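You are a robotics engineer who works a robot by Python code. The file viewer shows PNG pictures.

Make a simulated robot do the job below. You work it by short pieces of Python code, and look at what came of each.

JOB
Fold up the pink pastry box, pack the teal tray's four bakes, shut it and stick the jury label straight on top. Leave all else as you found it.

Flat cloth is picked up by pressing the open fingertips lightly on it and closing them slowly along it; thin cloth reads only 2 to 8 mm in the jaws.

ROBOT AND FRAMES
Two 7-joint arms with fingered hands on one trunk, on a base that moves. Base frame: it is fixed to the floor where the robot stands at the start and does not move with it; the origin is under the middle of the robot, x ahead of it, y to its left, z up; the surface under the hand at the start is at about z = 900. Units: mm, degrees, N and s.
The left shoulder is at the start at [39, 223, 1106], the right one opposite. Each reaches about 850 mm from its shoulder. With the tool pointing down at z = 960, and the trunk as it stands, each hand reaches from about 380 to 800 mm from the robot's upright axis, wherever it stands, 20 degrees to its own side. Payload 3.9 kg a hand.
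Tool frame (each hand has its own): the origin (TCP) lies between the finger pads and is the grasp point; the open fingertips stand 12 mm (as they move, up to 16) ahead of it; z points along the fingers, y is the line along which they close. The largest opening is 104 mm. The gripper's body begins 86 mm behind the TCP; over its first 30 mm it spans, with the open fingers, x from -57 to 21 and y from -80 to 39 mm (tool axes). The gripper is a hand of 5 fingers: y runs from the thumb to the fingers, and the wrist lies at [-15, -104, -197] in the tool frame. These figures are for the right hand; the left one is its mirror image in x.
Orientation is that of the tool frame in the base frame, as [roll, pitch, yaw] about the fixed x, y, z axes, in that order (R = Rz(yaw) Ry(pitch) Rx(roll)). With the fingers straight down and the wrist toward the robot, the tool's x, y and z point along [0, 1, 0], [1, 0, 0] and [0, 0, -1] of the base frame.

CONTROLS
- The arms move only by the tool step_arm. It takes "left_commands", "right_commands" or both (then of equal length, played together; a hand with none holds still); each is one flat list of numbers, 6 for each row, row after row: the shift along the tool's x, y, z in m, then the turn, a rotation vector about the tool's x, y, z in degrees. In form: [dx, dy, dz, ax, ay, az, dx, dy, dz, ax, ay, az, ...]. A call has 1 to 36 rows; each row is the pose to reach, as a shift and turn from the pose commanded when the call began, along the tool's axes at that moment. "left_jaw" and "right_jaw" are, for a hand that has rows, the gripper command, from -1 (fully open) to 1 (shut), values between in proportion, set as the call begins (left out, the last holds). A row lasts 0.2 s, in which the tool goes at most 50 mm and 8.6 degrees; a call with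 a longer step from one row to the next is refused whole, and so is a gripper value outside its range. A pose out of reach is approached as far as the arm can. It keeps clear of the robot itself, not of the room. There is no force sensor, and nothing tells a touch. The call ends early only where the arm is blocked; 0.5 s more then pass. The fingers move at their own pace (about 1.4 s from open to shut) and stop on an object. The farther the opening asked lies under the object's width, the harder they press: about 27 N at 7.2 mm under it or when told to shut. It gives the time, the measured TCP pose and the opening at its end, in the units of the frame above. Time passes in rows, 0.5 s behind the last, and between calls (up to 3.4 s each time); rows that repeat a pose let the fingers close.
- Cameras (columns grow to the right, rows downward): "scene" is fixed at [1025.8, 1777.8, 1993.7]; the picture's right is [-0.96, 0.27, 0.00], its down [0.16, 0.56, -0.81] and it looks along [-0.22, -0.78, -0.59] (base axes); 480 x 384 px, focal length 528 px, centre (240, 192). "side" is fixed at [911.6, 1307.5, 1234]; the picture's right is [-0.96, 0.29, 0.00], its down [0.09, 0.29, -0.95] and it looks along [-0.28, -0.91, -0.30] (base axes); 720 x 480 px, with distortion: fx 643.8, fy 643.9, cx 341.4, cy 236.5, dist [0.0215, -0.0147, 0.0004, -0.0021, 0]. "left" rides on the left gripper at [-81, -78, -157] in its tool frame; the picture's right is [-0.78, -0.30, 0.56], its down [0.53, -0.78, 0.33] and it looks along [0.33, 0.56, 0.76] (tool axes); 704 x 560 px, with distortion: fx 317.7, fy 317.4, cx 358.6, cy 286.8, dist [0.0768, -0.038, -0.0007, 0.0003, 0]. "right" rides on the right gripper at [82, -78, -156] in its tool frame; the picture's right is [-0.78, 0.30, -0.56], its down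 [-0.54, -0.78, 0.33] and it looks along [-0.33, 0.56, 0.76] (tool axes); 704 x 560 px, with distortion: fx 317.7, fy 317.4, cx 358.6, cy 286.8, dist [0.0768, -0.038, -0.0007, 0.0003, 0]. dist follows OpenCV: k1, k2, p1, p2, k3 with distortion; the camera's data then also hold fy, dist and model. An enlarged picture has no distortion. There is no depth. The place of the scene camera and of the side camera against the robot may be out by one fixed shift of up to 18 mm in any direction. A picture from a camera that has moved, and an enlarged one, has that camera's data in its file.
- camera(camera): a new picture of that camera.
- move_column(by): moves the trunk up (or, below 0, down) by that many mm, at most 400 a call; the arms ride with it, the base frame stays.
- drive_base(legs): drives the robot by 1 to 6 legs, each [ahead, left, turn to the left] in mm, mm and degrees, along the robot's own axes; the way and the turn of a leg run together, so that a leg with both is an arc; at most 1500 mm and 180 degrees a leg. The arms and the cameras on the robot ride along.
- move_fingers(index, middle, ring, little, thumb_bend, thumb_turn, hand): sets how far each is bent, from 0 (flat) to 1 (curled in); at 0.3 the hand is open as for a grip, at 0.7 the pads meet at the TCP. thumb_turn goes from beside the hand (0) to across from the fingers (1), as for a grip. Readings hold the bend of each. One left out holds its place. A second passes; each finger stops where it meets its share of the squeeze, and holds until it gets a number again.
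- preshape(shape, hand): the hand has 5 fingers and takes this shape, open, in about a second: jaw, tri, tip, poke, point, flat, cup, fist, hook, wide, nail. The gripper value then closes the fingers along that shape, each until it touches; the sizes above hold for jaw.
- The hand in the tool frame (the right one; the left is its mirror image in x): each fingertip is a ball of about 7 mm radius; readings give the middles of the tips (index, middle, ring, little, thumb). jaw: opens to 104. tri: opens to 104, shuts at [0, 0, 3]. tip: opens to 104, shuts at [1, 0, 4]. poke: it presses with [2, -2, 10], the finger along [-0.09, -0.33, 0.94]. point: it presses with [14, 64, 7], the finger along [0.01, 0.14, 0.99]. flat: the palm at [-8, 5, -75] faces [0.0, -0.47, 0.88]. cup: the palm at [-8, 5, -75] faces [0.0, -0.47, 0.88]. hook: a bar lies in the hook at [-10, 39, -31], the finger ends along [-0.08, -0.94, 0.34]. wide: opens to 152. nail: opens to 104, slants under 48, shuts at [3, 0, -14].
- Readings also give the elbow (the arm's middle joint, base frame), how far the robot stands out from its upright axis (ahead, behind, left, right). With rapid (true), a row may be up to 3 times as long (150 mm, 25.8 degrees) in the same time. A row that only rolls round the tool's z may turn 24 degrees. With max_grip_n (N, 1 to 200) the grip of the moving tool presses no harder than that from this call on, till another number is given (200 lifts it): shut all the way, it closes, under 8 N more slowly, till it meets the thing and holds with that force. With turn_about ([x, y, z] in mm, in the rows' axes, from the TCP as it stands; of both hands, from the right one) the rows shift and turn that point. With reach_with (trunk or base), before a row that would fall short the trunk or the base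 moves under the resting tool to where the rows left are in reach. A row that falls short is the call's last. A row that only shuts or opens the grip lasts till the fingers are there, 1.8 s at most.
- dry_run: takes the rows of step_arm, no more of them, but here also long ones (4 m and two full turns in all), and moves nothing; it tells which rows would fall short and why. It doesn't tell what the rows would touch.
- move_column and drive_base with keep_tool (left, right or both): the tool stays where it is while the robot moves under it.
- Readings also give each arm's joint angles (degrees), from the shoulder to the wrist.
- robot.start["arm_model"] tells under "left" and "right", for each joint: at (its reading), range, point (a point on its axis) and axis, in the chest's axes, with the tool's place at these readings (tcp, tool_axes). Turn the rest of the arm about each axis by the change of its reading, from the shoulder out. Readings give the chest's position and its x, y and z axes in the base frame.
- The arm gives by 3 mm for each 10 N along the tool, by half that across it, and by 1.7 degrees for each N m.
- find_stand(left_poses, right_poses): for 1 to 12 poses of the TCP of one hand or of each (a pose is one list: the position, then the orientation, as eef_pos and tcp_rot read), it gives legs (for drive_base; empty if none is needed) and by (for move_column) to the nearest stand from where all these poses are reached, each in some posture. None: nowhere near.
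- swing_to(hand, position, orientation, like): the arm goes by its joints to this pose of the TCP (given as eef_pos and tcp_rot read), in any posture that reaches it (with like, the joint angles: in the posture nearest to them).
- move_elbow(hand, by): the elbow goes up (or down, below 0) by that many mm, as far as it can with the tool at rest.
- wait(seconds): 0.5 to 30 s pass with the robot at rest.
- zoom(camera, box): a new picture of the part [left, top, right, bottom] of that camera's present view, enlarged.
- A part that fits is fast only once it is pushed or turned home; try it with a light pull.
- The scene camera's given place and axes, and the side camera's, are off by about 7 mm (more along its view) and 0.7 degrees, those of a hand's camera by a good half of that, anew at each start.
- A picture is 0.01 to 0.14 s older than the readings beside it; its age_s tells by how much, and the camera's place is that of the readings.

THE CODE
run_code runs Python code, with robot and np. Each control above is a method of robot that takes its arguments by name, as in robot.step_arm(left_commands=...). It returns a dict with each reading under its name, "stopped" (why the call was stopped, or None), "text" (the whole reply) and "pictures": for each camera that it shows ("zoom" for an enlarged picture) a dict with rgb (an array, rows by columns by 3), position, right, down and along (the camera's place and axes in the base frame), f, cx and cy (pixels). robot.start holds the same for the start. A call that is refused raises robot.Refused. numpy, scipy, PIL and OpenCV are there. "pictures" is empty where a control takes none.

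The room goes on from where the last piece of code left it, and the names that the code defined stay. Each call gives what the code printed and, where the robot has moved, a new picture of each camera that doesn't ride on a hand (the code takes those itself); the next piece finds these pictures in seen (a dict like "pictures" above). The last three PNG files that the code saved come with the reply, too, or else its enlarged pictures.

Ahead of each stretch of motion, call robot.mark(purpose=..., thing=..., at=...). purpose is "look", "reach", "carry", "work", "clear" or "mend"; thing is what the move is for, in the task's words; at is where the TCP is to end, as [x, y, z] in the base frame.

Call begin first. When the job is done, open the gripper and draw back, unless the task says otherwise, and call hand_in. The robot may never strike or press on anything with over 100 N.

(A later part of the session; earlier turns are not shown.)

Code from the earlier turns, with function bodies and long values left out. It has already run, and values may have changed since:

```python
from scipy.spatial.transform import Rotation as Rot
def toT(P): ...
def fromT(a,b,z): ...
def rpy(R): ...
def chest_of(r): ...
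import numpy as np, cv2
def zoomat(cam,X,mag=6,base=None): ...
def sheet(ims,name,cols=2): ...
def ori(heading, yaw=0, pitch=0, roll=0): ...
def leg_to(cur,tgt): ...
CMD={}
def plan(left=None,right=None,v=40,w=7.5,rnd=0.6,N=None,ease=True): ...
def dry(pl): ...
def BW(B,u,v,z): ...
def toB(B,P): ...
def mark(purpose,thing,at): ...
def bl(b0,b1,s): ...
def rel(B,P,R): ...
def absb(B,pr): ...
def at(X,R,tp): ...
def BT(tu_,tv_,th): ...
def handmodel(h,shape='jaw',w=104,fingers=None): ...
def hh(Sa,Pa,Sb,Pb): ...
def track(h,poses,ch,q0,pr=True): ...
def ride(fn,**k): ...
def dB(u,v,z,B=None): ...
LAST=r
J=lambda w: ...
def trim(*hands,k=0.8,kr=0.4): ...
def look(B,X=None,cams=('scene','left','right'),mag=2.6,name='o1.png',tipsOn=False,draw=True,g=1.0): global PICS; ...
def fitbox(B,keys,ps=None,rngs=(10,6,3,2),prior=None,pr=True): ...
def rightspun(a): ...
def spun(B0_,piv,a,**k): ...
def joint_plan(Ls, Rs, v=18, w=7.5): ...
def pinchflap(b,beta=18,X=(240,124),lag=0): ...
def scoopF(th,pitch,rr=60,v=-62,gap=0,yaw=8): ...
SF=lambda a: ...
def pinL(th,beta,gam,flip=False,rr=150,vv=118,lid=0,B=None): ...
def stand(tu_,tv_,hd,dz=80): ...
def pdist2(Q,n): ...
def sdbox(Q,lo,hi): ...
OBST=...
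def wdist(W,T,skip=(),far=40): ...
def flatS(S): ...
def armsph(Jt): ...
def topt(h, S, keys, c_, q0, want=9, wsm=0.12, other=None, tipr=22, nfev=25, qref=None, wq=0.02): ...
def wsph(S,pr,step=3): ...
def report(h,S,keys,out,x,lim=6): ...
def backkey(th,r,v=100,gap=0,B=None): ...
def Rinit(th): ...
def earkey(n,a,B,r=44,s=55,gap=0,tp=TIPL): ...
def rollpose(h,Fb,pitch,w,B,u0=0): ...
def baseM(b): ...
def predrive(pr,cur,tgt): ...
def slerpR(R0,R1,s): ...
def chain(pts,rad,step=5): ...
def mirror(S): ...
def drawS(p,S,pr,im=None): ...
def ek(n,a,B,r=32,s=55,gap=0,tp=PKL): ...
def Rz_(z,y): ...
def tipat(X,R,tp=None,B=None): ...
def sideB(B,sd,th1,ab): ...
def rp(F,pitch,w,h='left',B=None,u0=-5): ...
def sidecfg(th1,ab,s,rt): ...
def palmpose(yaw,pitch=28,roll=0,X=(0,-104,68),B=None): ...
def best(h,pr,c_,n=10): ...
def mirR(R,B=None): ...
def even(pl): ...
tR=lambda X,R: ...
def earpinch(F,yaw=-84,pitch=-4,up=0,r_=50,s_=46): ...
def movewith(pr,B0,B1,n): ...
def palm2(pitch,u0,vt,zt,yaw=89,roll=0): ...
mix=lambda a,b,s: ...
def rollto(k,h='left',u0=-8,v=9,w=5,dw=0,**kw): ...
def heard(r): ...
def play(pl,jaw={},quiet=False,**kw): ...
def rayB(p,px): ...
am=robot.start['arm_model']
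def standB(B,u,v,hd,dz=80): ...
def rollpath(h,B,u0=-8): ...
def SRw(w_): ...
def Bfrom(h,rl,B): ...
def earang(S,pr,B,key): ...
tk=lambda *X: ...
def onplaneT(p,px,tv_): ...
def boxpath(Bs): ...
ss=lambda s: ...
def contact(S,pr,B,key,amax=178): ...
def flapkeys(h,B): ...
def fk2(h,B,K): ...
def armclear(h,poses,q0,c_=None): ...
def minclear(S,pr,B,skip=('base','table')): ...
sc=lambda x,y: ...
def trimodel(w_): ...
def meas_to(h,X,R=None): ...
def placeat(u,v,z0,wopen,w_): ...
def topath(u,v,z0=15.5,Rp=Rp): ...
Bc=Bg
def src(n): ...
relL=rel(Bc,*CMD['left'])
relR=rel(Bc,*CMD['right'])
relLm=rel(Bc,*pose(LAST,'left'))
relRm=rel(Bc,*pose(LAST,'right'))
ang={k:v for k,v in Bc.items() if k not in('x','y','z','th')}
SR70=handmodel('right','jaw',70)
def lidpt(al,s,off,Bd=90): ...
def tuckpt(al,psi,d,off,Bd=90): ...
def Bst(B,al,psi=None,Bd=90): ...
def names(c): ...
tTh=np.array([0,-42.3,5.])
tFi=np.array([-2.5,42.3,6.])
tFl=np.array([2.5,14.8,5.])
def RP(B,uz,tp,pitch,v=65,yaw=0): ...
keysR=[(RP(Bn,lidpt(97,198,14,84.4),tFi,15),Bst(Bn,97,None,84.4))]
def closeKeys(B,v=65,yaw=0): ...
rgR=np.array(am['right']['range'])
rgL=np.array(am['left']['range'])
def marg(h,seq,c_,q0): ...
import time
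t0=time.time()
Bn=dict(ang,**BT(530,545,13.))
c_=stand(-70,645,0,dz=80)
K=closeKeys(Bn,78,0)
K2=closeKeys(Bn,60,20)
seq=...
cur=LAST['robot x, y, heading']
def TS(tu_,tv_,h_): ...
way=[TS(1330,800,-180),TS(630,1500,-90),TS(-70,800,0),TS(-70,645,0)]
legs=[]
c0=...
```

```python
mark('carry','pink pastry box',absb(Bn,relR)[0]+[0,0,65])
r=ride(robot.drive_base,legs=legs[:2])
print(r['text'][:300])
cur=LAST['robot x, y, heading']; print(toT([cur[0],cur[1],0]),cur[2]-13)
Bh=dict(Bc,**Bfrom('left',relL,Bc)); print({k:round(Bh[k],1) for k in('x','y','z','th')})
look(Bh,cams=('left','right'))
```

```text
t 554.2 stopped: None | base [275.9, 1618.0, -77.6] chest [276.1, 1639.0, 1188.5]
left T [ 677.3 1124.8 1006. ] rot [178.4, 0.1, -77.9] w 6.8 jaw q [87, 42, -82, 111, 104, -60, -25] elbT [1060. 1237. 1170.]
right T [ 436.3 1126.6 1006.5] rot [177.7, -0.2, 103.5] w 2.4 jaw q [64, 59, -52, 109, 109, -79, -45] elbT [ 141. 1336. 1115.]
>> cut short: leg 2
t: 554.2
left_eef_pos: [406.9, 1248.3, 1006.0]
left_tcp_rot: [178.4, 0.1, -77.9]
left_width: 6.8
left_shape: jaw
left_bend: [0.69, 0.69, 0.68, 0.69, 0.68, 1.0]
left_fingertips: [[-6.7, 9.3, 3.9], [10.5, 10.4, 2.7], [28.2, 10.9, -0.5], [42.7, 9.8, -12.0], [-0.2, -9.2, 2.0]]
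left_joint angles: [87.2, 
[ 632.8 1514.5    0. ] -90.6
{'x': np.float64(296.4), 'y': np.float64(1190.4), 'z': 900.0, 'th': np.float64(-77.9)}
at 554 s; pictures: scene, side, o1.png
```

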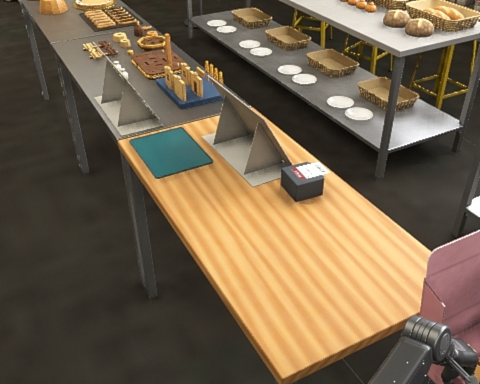

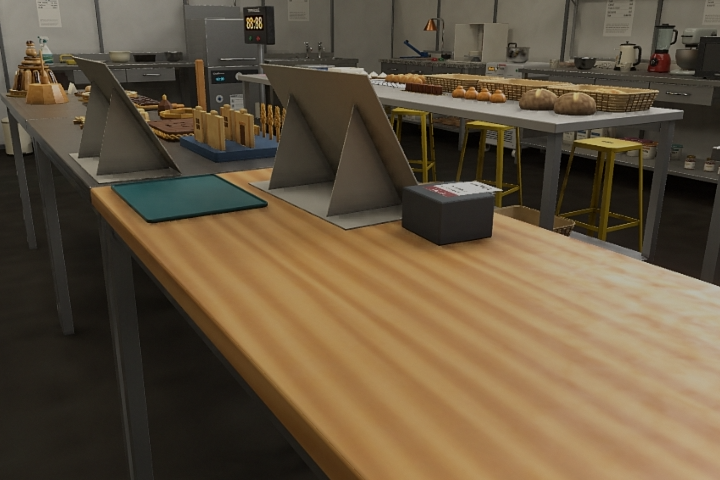

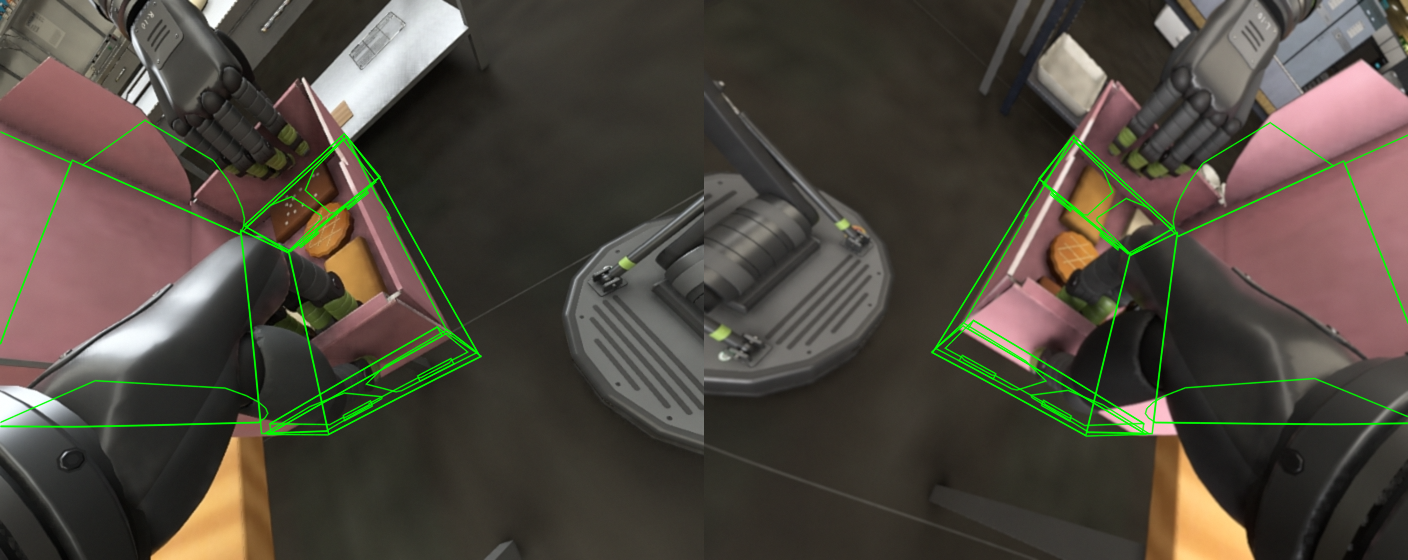

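```python
cur=LAST['robot x, y, heading']
legs=[leg_to(cur,way[2]),leg_to(way[2],way[3])]; print(np.round(legs,1))
r=ride(robot.drive_base,legs=legs)
cur=LAST['robot x, y, heading']; print(toT([cur[0],cur[1],0]),cur[2]-13)
Bh=dict(Bc,**Bfrom('left',relL,Bc)); Bh['z']=965.; print({k:round(Bh[k],1) for k in('x','y','z','th')},toT([Bh['x'],Bh['y'],0]))
look(Bh,cams=('scene','side','left','right'))
```

```text
[[   15.  -1114.7    90.6]
 [   -0.   -155.      0. ]]
t 561.9 stopped: None | base [-223.6, 624.2, 11.4] chest [-243.5, 622.0, 1188.5]
left T [ 311.1  695.1 1005.5] rot [178.7, 0.5, 11.1] w 6.8 jaw q [87, 42, -82, 111, 104, -60, -25] elbT [ 210. 1079. 1170.]
right T [ 305.5  454.1 1004.3] rot [177.8, -0.4, -167.3] w 2.1 jaw q [64, 59, -52, 109, 109, -79, -45] elbT [  93.  160. 1115.]
>> cut short: leg 1
[-77.5 658.5   0. ] -1.5999999999999996
{'x': np.float64(202.8), 'y': np.float64(635.8), 'z': 965.0, 'th': np.float64(11.1)} [340.6 573.9   0. ]
at 562 s; pictures: scene, side, o1.png
```

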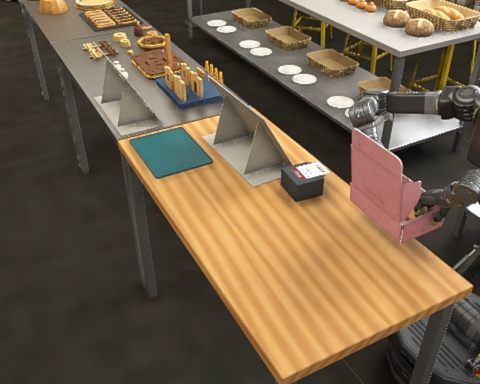

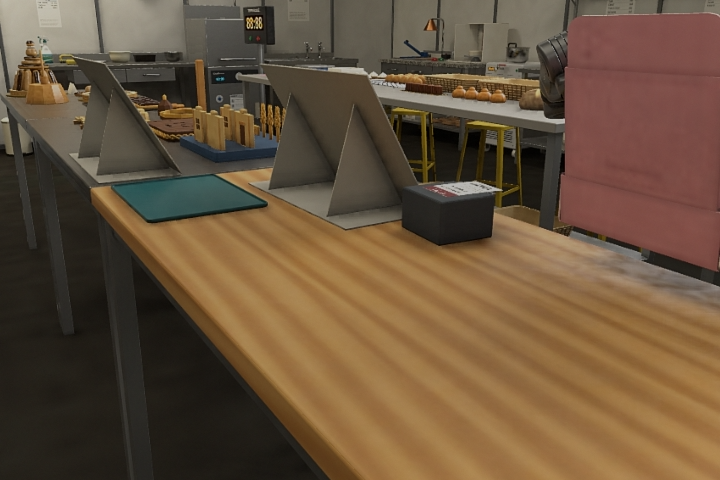

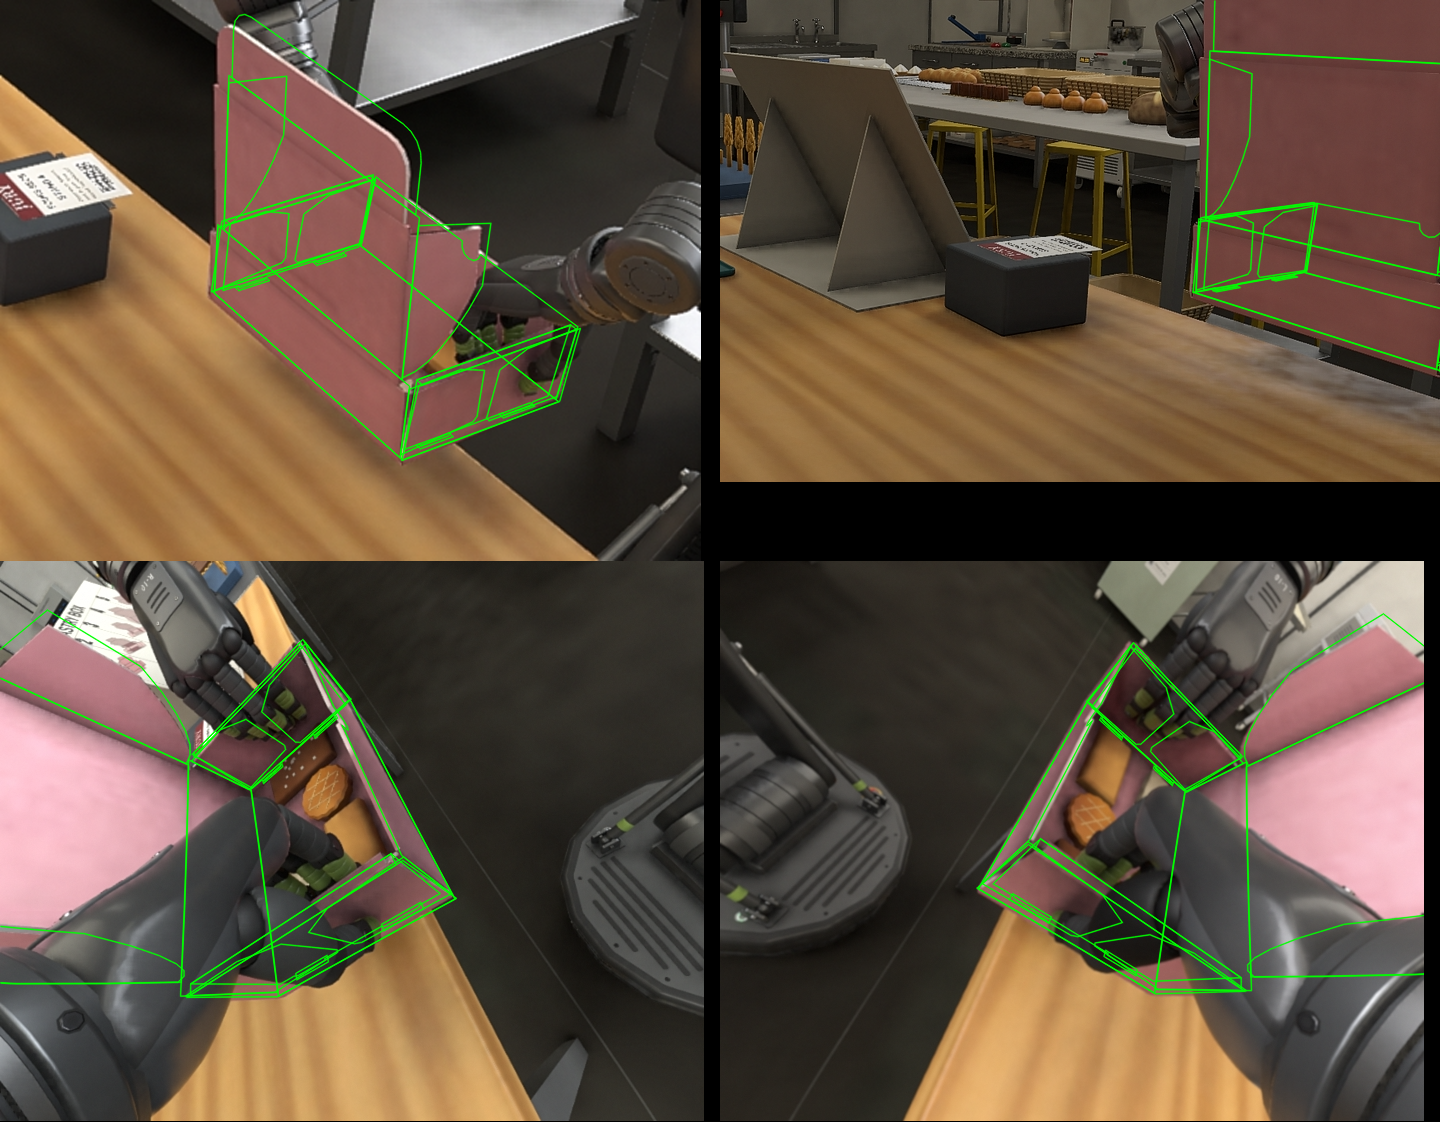

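```python
Bh['ry']=2.0
Bh=fitbox(Bh,['x','y','z','th','rx','ry','B','lid','lfL','lfR'])
a=zoomat('scene',BW(Bh,82,120,135),6); b=zoomat('right',BW(Bh,82,120,138),5); c=zoomat('left',BW(Bh,82,-120,138),5)
look(Bh,cams=('scene','side','left','right'))
sheet([a['rgb'],b['rgb'],c['rgb']],'o2.png')
```

```text
{'x': 200.8, 'y': 633.0, 'z': 965.6, 'th': 12.2, 'rx': 0.0, 'ry': 3.1, 'B': 81.8, 'lid': 3.2, 'lfL': 86.9, 'lfR': 82.9} T [338.  571.7] med 0.78 {'F': 63, 'B': 3, 'lid': 4, 'tuck': 42, 'BeL': 7, 'OL': 35, 'lfL': 45, 'OR': 30, 'FeR': 9, 'BeR': 5, 'IR': 14, 'lfR': 22, 'base': 1, 'FeL': 4, 'IL': 16}
at 562 s; pictures: o1.png, o2.png
```

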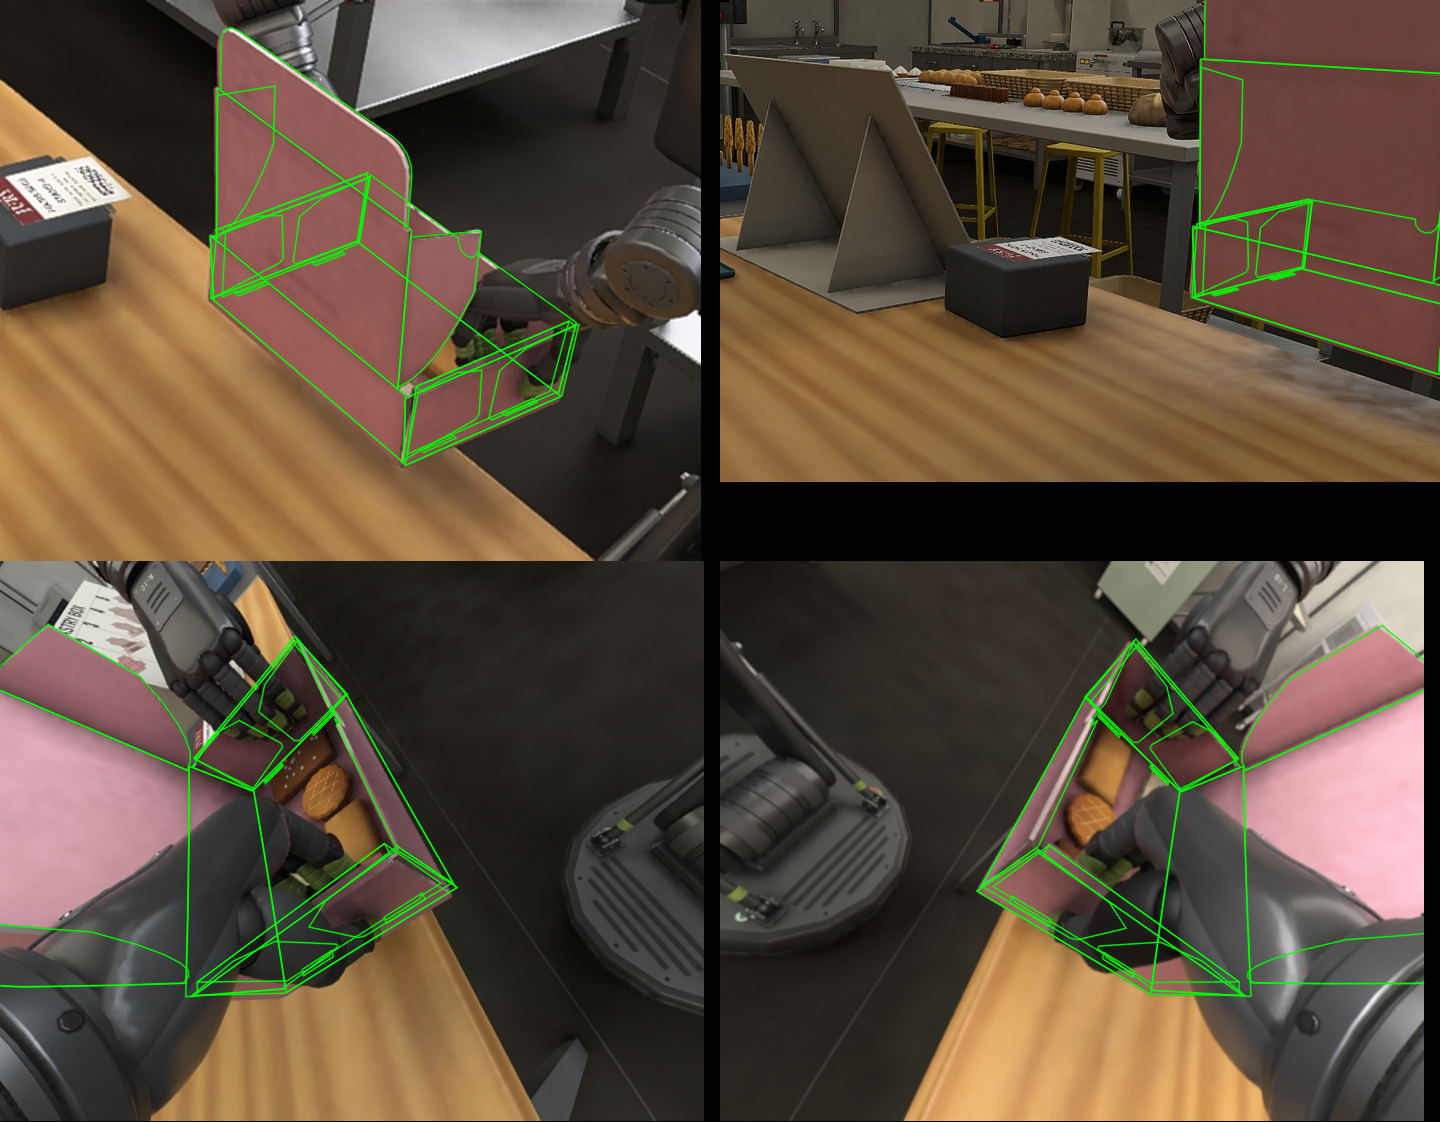

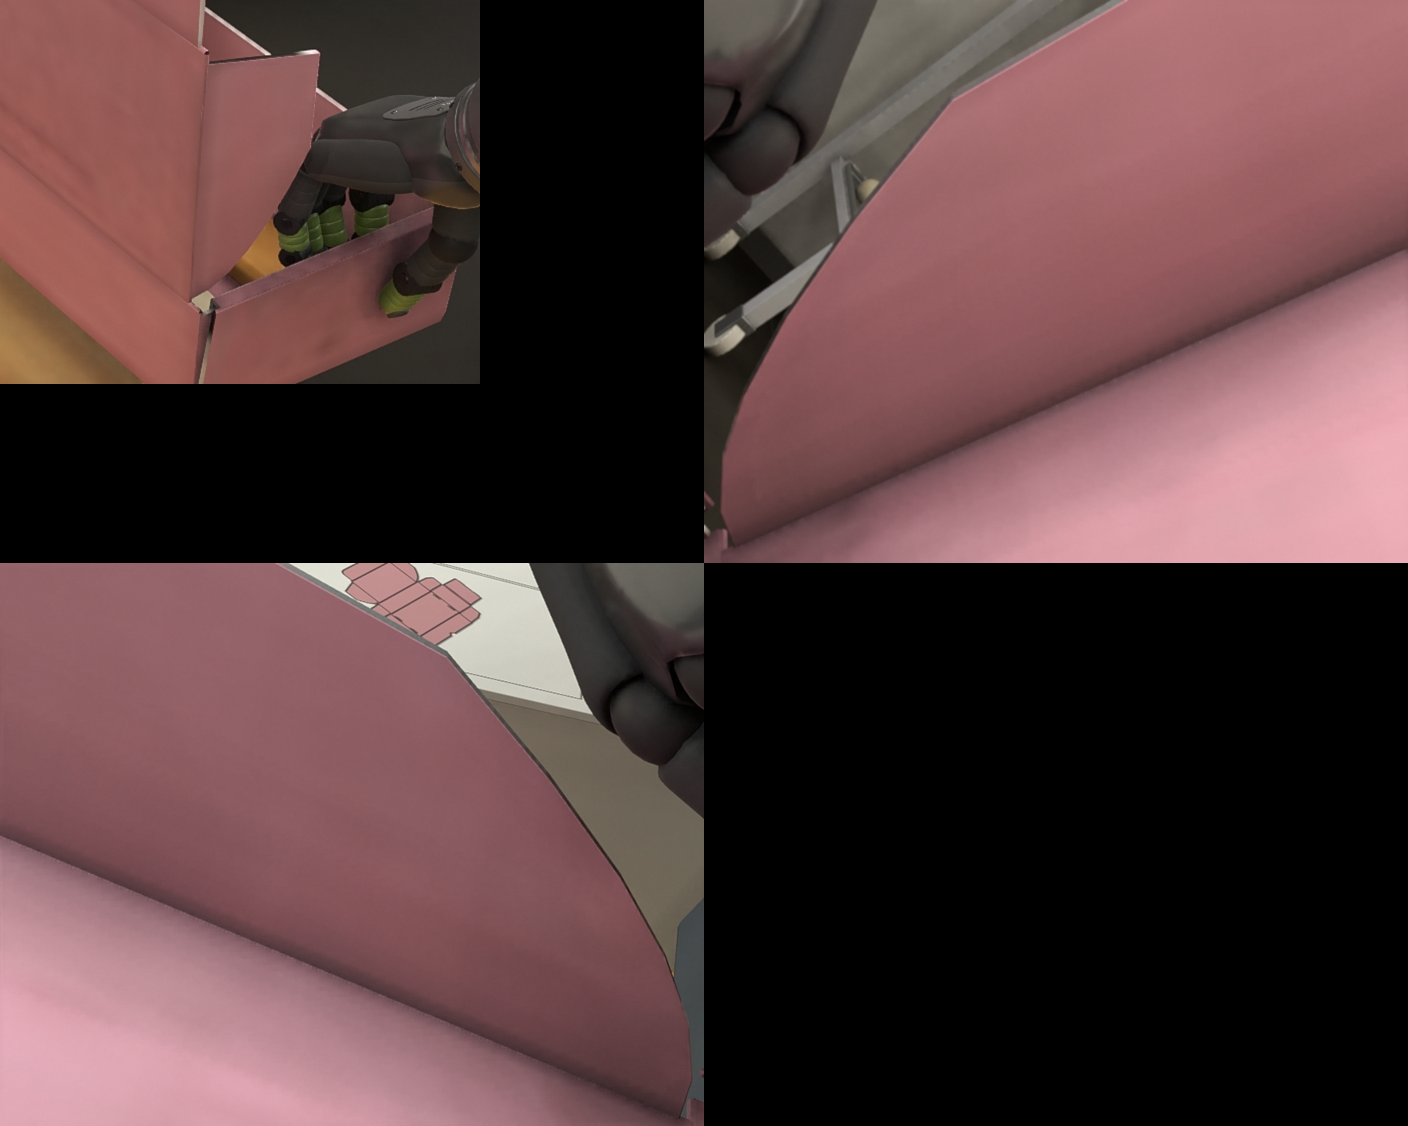

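```python
b0={k:Bh[k] for k in('x','y','z','th')}; b0['z']=965.; b0.update({k:v for k,v in Bfrom('left',relL,Bc).items() if k in('x','y','th')})
relL=rel(b0,*CMD['left']); relR=rel(b0,*CMD['right']); print(relL[0],relR[0],relLm[0],relRm[0])
b1=BT(523,548,12.5)
def tilt(pr,B,a): # pitch forward about the line through the TCPs
    ax=dB(0,1,0,B); return (pr[0],Rot.from_rotvec(np.radians(a)*ax/np.linalg.norm(ax)).as_matrix()@pr[1])
pl={'left':[],'right':[]}
N=14
for i in range(1,N+1):
    s=ss(min(1,i/(N-2))); b=bl(b0,b1,s); b['z']=965+(901.0-965)*ss(np.clip((i-3)/(N-3),0,1))
    for h,rl in(('left',relL),('right',relR)): pl[h].append(tilt(absb(b,rl),b,-2*s))
print([toT(p[0]).round().tolist() for p in pl['right']])
print(toB(b1,pl['left'][-1][0]),toB(b1,pl['right'][-1][0]), pl['left'][-1][1]@np.array([0,0,1]), CMD['left'][1]@np.array([0,0,1]))
print(dry(pl)['text'][:60])
```

```text
[-32.4 120.   41.5] [ -30.1 -122.2   40.4] [-34.4 120.   40.7] [ -35.1 -121.3   39.7]
[[310.0, 452.0, 1005.0], [320.0, 451.0, 1005.0], [335.0, 449.0, 1005.0], [354.0, 446.0, 1004.0], [376.0, 443.0, 1000.0], [399.0, 439.0, 994.0], [422.0, 436.0, 986.0], [444.0, 433.0, 978.0], [463.0, 430.0, 969.0], [478.0, 428.0, 961.0], [488.0, 427.0, 953.0], [492.0, 426.0, 947.0], [492.0, 426.0, 943.0], [492.0, 426.0, 941.0]]
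[-32.4 120.   42.5] [ -30.1 -122.2   41.4] [ 0. -0. -1.] [ 0. -0. -1.]
DRY every row is in reach
left fingertips at the last pose, as now bent (base frame): [[324.0, 749.0, 939.0], [341.0, 752.0, 939.0], [356.0, 755.0, 943.0], [371.0, 760.0, 955.0], [326.0, 769.0, 939.0]]
right fingertips at the last pose, as now bent (base frame): [[375.0, 538.0, 936.0], [391.0, 542.0, 936.0], [406.0, 546.0, 940.0], [421.0, 550.0, 954.0], [385.0, 521.0, 936.0]]
every row is in reach
left fingertips at the last pose, as n
at 562 s; pictures: scene, side
```

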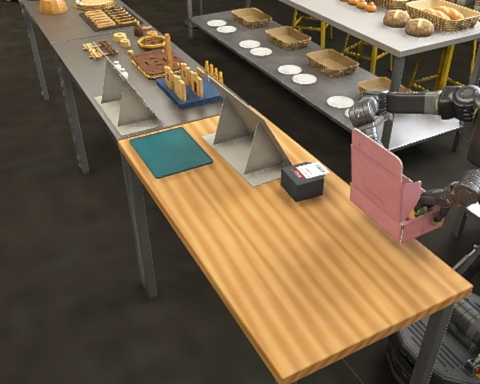

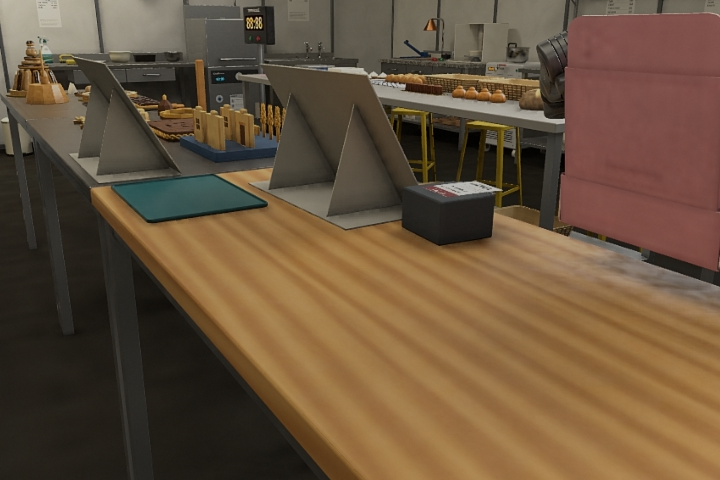

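```python
mark('carry','pink pastry box',pl['right'][-1][0])
r=play(pl)
Bc=dict(Bh,**b1); Bc.update(rx=0,ry=0,B=84,lid=0)
look(Bc,cams=('scene','side','left','right'),draw=False)
Bc=fitbox(Bc,['x','y','z','th','rx','ry','B','lid','lfL','lfR'])
look(Bc,cams=('scene','side','left','right'))
```

```text
t 564.9 stopped: None | base [-223.6, 624.2, 11.4] chest [-243.0, 621.1, 1189.9]
left T [491.1 667.7 940.5] rot [178.4, -1.7, 12.5] w 6.3 jaw q [82, 20, -81, 61, 109, -65, -56] elbT [ 259.  968. 1138.]
right T [493.3 430.  939.1] rot [177.8, 1.8, -166.1] w 2.3 jaw q [73, 32, -58, 53, 102, -87, -77] elbT [ 205.  267. 1109.]
>> left joints allow a turn about the tool's z of: [30.0, -190.0]
>> right joints allow a turn about the tool's z of: [230.0, -30.0]
left rows 14 meas-cmd T [-0.6 -0.5 -2. ] ang 0.58
right rows 14 meas-cmd T [ 1.5  3.9 -2.3] ang 0.74
{'x': 389.3, 'y': 652.1, 'z': 902.8, 'th': 13.7, 'rx': -0.0, 'ry': 0.9, 'B': 84.6, 'lid': 0.6, 'lfL': 87.0, 'lfR': 83.4} T [526.1 547.8] med 0.47 {'F': 54, 'B': 4, 'lid': 5, 'tuck': 46, 'BeL': 7, 'OL': 51, 'IL': 23, 'lfL': 66, 'OR': 22, 'FeR': 6, 'BeR': 7, 'IR': 13, 'lfR': 22, 'base': 3, 'FeL': 4}
at 565 s; pictures: scene, side, o1.png
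```

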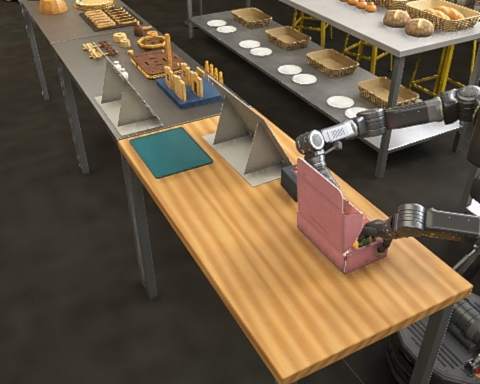

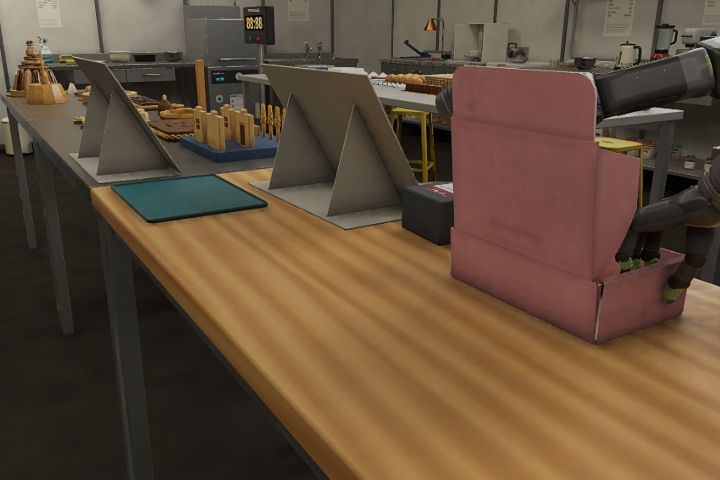

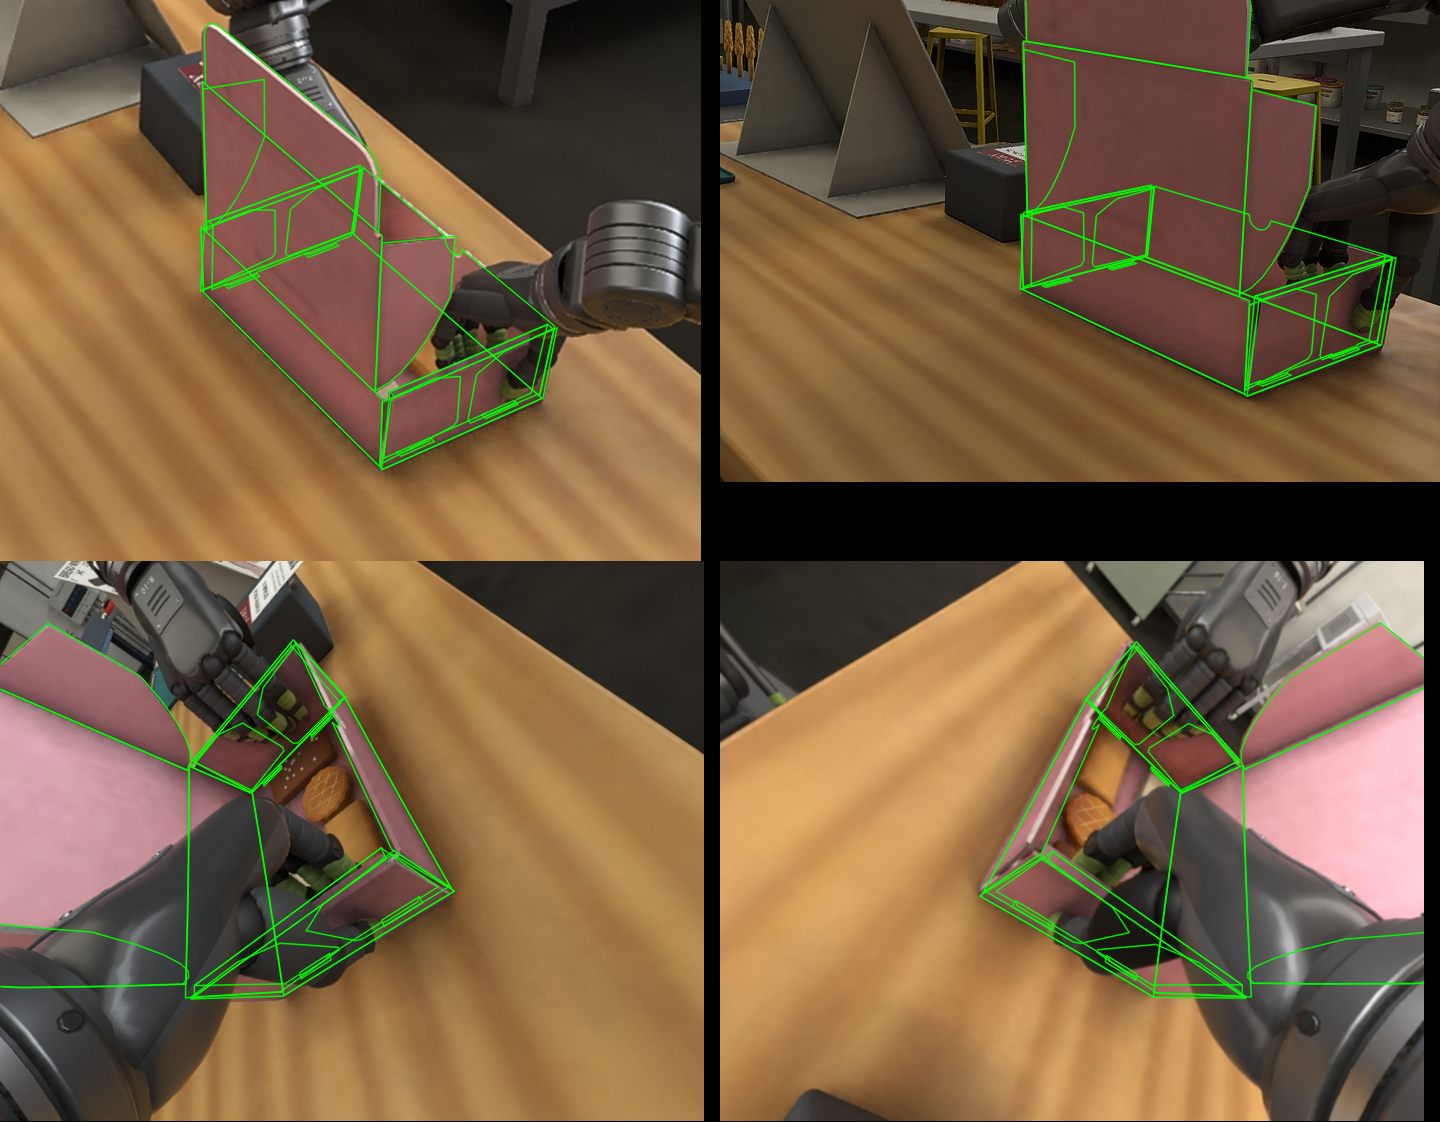

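```python
Bc['F']=85
Bc=fitbox(Bc,['x','y','z','th','rx','ry','B','lid','F'])
a=zoomat('right',BW(Bc,-80,-110,70),3.5); b=zoomat('left',BW(Bc,-80,110,70),3.5); c=zoomat('side',BW(Bc,20,120,30),4); d=zoomat('left',BW(Bc,-80,-115,60),5)
sheet([a['rgb'],b['rgb'],c['rgb'],d['rgb']],'o2.png')
```

```text
{'x': 390.3, 'y': 653.0, 'z': 902.0, 'th': 13.7, 'rx': 0.2, 'ry': 0.4, 'B': 84.8, 'lid': 0.1, 'F': 86.2} T [527.2 548.5] med 0.17 {'F': 66, 'B': 4, 'lid': 6, 'tuck': 46, 'BeL': 5, 'OL': 48, 'IL': 23, 'lfL': 68, 'OR': 16, 'FeR': 2, 'BeR': 7, 'IR': 13, 'lfR': 22, 'base': 2, 'FeL': 4}
at 565 s; pictures: o2.png
```

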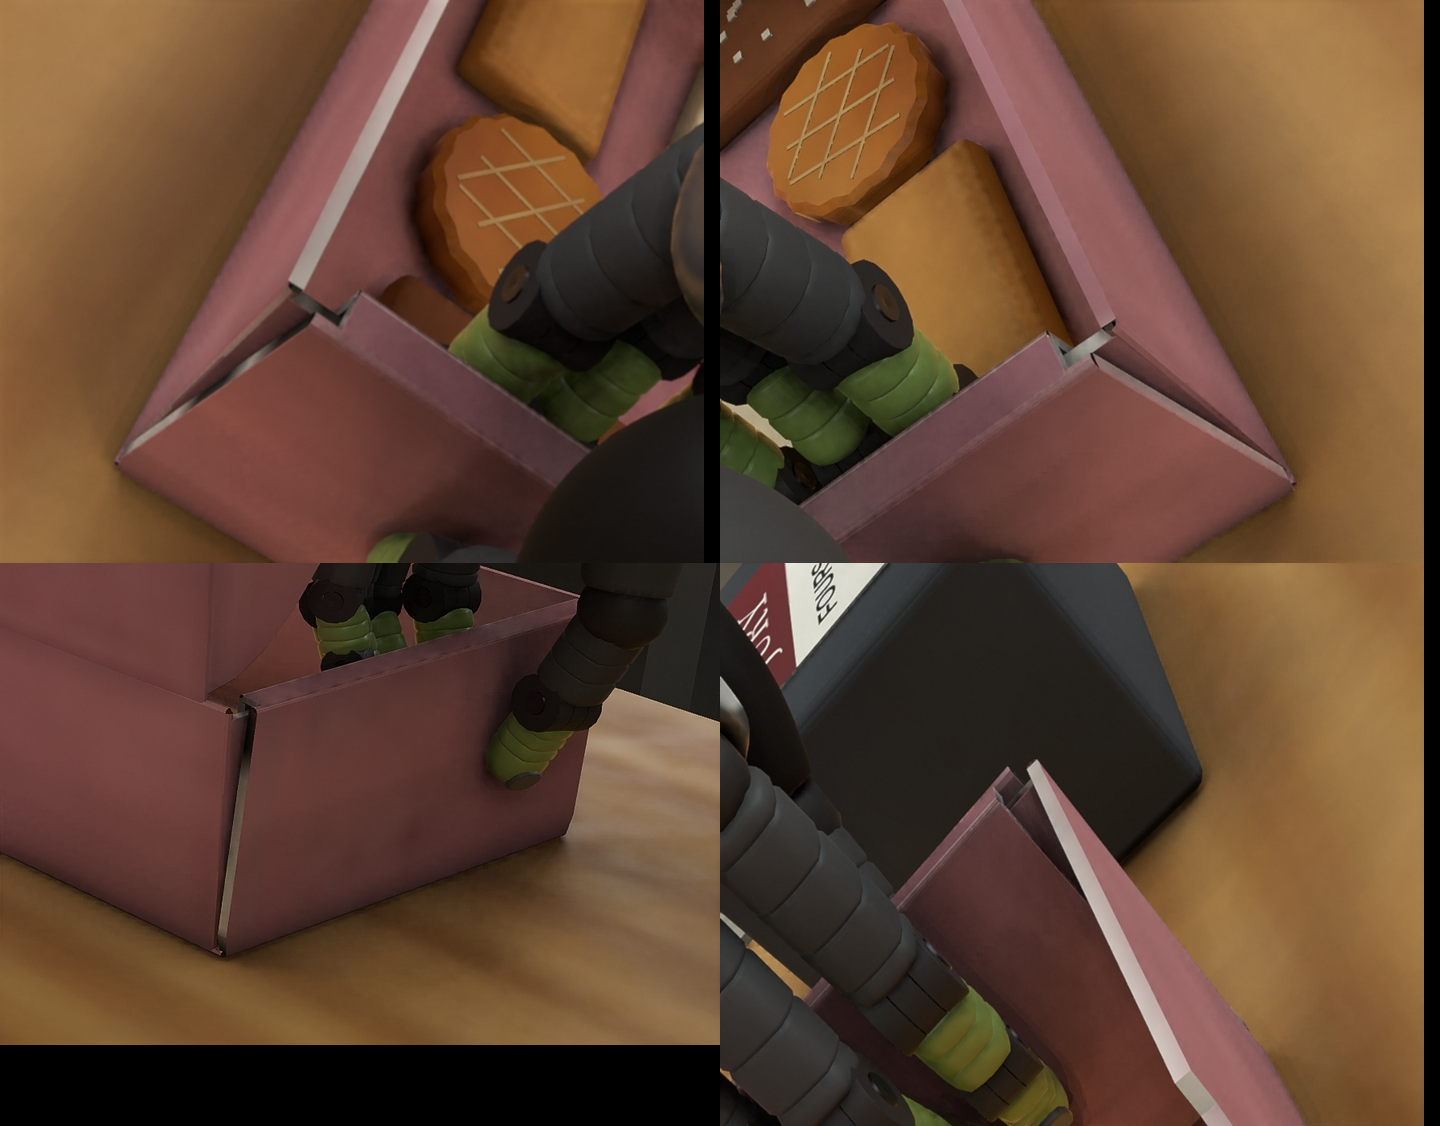

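```python
Bc.update(z=900.,rx=0,ry=0); hd=Bc['th']; c_=chest_of(LAST)
SL36=handmodel('left','jaw',36); tFl=np.array([2.5,25.3,5.]); tIx=np.array([6,42.3,6.5])
print({k:SL36[k][-1].round(1).tolist() for k in('index','middle','ring','little','thumb')}); print(LAST['left_fingertips'])
def Lpress(B,z,u=20,v=124,yaw=-85,p=45): return at(BW(B,u,v,z),ori(B['th'],yaw,p),tFl)
Lk=[(BW(Bc,-35,121,104),ori(hd,-90,2)),Lpress(Bc,104,u=0,v=130,p=30),Lpress(Bc,92)]
Rk=[(BW(Bc,-38,-120,108),ori(hd,90,2)),(BW(Bc,-75,-50,225),ori(hd,50,6)),(BW(Bc,-20,45,326),ori(hd,24,8)),RP(Bc,(121,318),tIx,6,62,20),RP(Bc,lidpt(95.2,202,17,84.8),tIx,3,62,20)]
print(marg('left',Lk,c_,LAST['left_joint angles']),marg('right',Rk,c_,LAST['right_joint angles']))
for yaw,p in((-85,45),(-80,45),(-75,40),(-85,35)): print(yaw,p,marg('left',[Lk[0],Lpress(Bc,80,yaw=yaw,p=p)],c_,LAST['left_joint angles']),best('left',Lpress(Bc,80,yaw=yaw,p=p),c_), [minclear(SL36,Lpress(Bc,83.3,yaw=yaw,p=p),Bst(Bc,al),skip=('base','TL','OL','IL','BeL','FeL')) for al in (90,70,50,30,0)])
pl=plan(left=Lk,right=Rk,v=38,rnd=0.35)
print([minclear(SL36,p,Bc) for p in pl['left']]); print([minclear(SR70,p,Bc) for p in pl['right']]); print([hh(SL36,a,SR70,b)[0] for a,b in zip(pl['left'],pl['right'])])
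```

```text
{'index': [-6.0, 25.3, 7.5, 7.3], 'middle': [11.0, 25.3, 5.4, 7.3], 'ring': [28.0, 25.3, 6.6, 7.3], 'little': [43.0, 25.3, -7.6, 7.3], 'thumb': [-0.0, -25.3, 5.8, 7.8]}
[[-6.3, 8.9, 3.7], [10.6, 8.2, 2.5], [27.3, 9.7, -1.0], [43.1, 9.0, -12.2], [-0.1, -9.9, 3.5]]
[43, 36, 26] [21, 39, 33, 27, 28]
-85 45 [43, 26] [(35, [60, 12, -24, 39, 108, -78, -85]), (35, [60, 12, -23, 39, 107, -79, -85])] [('ring/lfL', 6.1), ('middle/lfL', 2.6), ('index/lfL', -1.3), ('index/lfL', -0.3), ('index/lid', 3.2)]
-80 45 [43, 27] [(36, [54, 13, -20, 50, 103, -73, -79]), (35, [53, 12, -17, 50, 100, -74, -79])] [('middle/lfL', 7.6), ('middle/lfL', 3.3), ('index/lfL', -2.0), ('index/lfL', -1.0), ('index/lid', 2.6)]
-75 40 [43, 33] [(44, [54, 21, -35, 60, -71, 60, 110]), (38, [51, 15, -22, 61, 96, -67, -68])] [('middle/lfL', 6.9), ('middle/lfL', 3.5), ('index/lfL', -2.5), ('index/lfL', -1.5), ('index/lid', 2.0)]
-85 35 [43, 32] [(37, [62, 14, -30, 44, 103, -77, -77]), (32, [60, 9, -15, 44, 88, -83, -77])] [('middle/lfL', 3.8), ('middle/lfL', 1.1), ('index/lfL', -1.0), ('index/lfL', 0.0), ('index/lid', 3.3)]
[('little/TL', 6.4), ('index/TL', 10.8), ('palm/lfL', 11.9), ('palm/lfL', 11.8), ('little/lfL', 7.7), ('little/lfL', 3.5), ('little/lfL', 3.2), ('little/lfL', 6.3), ('little/lfL', 6.9), ('little/lfL', 8.1), ('ring/lfL', 11.6), ('ring/lfL', 13.2), ('ring/lfL', 12.4), ('ring/lfL', 10.8), ('ring/lfL', 9.1), ('ring/lfL', 7.6), ('index/TL', 6.9)]
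[('palm/lfR', 13.8), ('palm/lfR', 15.6), ('palm/lfR', 20.7), ('', 30), ('', 30), ('', 30), ('', 30), ('', 30), ('', 30), ('', 30), ('', 30), ('', 30), ('', 30), ('ring/tuck', 22.0), ('index/tuck', 14.5), ('index/tuck', 3.4), ('index/tuck', 0.5)]
[129.9, 130.8, 127.3, 118.9, 117.0, 118.5, 122.5, 128.8, 127.9, 128.9, 136.5, 149.7, 161.0, 175.0, 184.7, 169.4, 161.6]
at 565 s; pictures: none, as the robot has not moved
```

```python
trim('left','right')
Lk=[(BW(Bc,-37,121,102),ori(hd,-90,2)),Lpress(Bc,104,u=-18,v=135,p=25),Lpress(Bc,94,u=18,v=126,p=42)]
Rk=[(BW(Bc,-38,-120,108),ori(hd,90,2)),(BW(Bc,-75,-50,225),ori(hd,50,6)),(BW(Bc,-20,45,326),ori(hd,24,8)),RP(Bc,(126,320),tIx,5,62,20),RP(Bc,lidpt(95.2,203,21,84.8),tIx,2,62,20)]
pl=plan(left=Lk,right=Rk,v=34,rnd=0.35)
print(min(minclear(SL36,p,Bc)[1] for p in pl['left']),[minclear(SR70,p,Bc)[1] for p in pl['right']])
assert 'every row' in dry(pl)['text']
mark('clear','pink pastry box',CMD['right'][0])
play({h:[CMD[h]]*2 for h in CMD},jaw={'left':J(36),'right':J(70)},quiet=True)
mark('reach','lid of the pink pastry box',Rk[-1][0])
r=play(pl)
look(Bc,cams=('scene','side','left','right'),draw=False)
Bc=fitbox(Bc,['x','y','z','th','B','lid','F','lfL','lfR'])
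look(Bc,cams=('scene','side','left','right'))
```

```text
6.6 [13.1, 14.8, 18.9, 30, 30, 30, 30, 30, 30, 30, 30, 30, 30, 30, 19.7, 18.5, 7.8, 4.9]
DRY every row is in reach
left fingertips at the last pose, as now bent (base frame): [[365.0, 787.0, 985.0], [381.0, 793.0, 985.0], [396.0, 800.0, 987.0], [409.0, 812.0, 996.0], [366.0, 803.0, 973.0]]
right fingertips at the last pose, as now bent (base frame): [[465.0, 725.0, 1177.0], [476.0, 711.0, 1177.0], [485.0, 697.0, 1180.0], [495.0, 685.0, 1193.0], [454.0, 710.0, 1177.0]]
left rows 2 meas-cmd T [-1.  -1.3  0.4] ang 0.51
right rows 2 meas-cmd T [-0.1  1.  -0.5] ang 0.63
t 571.9 stopped: None | base [-223.6, 624.2, 11.4] chest [-242.7, 623.7, 1188.5]
left T [537.8 692.1 982.2] rot [138.1, 0.1, 18.3] w 35.9 jaw q [67, 21, -54, 45, 134, -68, -85] elbT [ 237.  980. 1071.]
right T [ 613.8  592.3 1180. ] rot [178.2, -0.4, 124.4] w 70.0 jaw q [103, 3, -64, 32, 70, -74, 5] elbT [ 253.  428. 1259.]
>> left joints allow a turn about the tool's z of: [10.0, -50.0]
>> right joints allow a turn about the tool's z of: [50.0, -10.0]
left rows 18 meas-cmd T [-1.3 -4.4  1.4] ang 0.41
right rows 18 meas-cmd T [-0.4  1.   0.1] ang 0.85
{'x': 391.6, 'y': 654.6, 'z': 901.8, 'th': 13.5, 'B': 86.4, 'lid': -3.3, 'F': 85.0, 'lfL': 88.0, 'lfR': 76.7} T [528.8 549.8] med 0.74 {'F': 32, 'B': 3, 'lid': 10, 'tuck': 88, 'OL': 34, 'IL': 1, 'lfL': 79, 'OR': 27, 'FeL': 6, 'FeR': 11, 'BeR': 13, 'IR': 38, 'lfR': 34, 'base': 11}
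at 572 s; pictures: scene, side, o1.png
```

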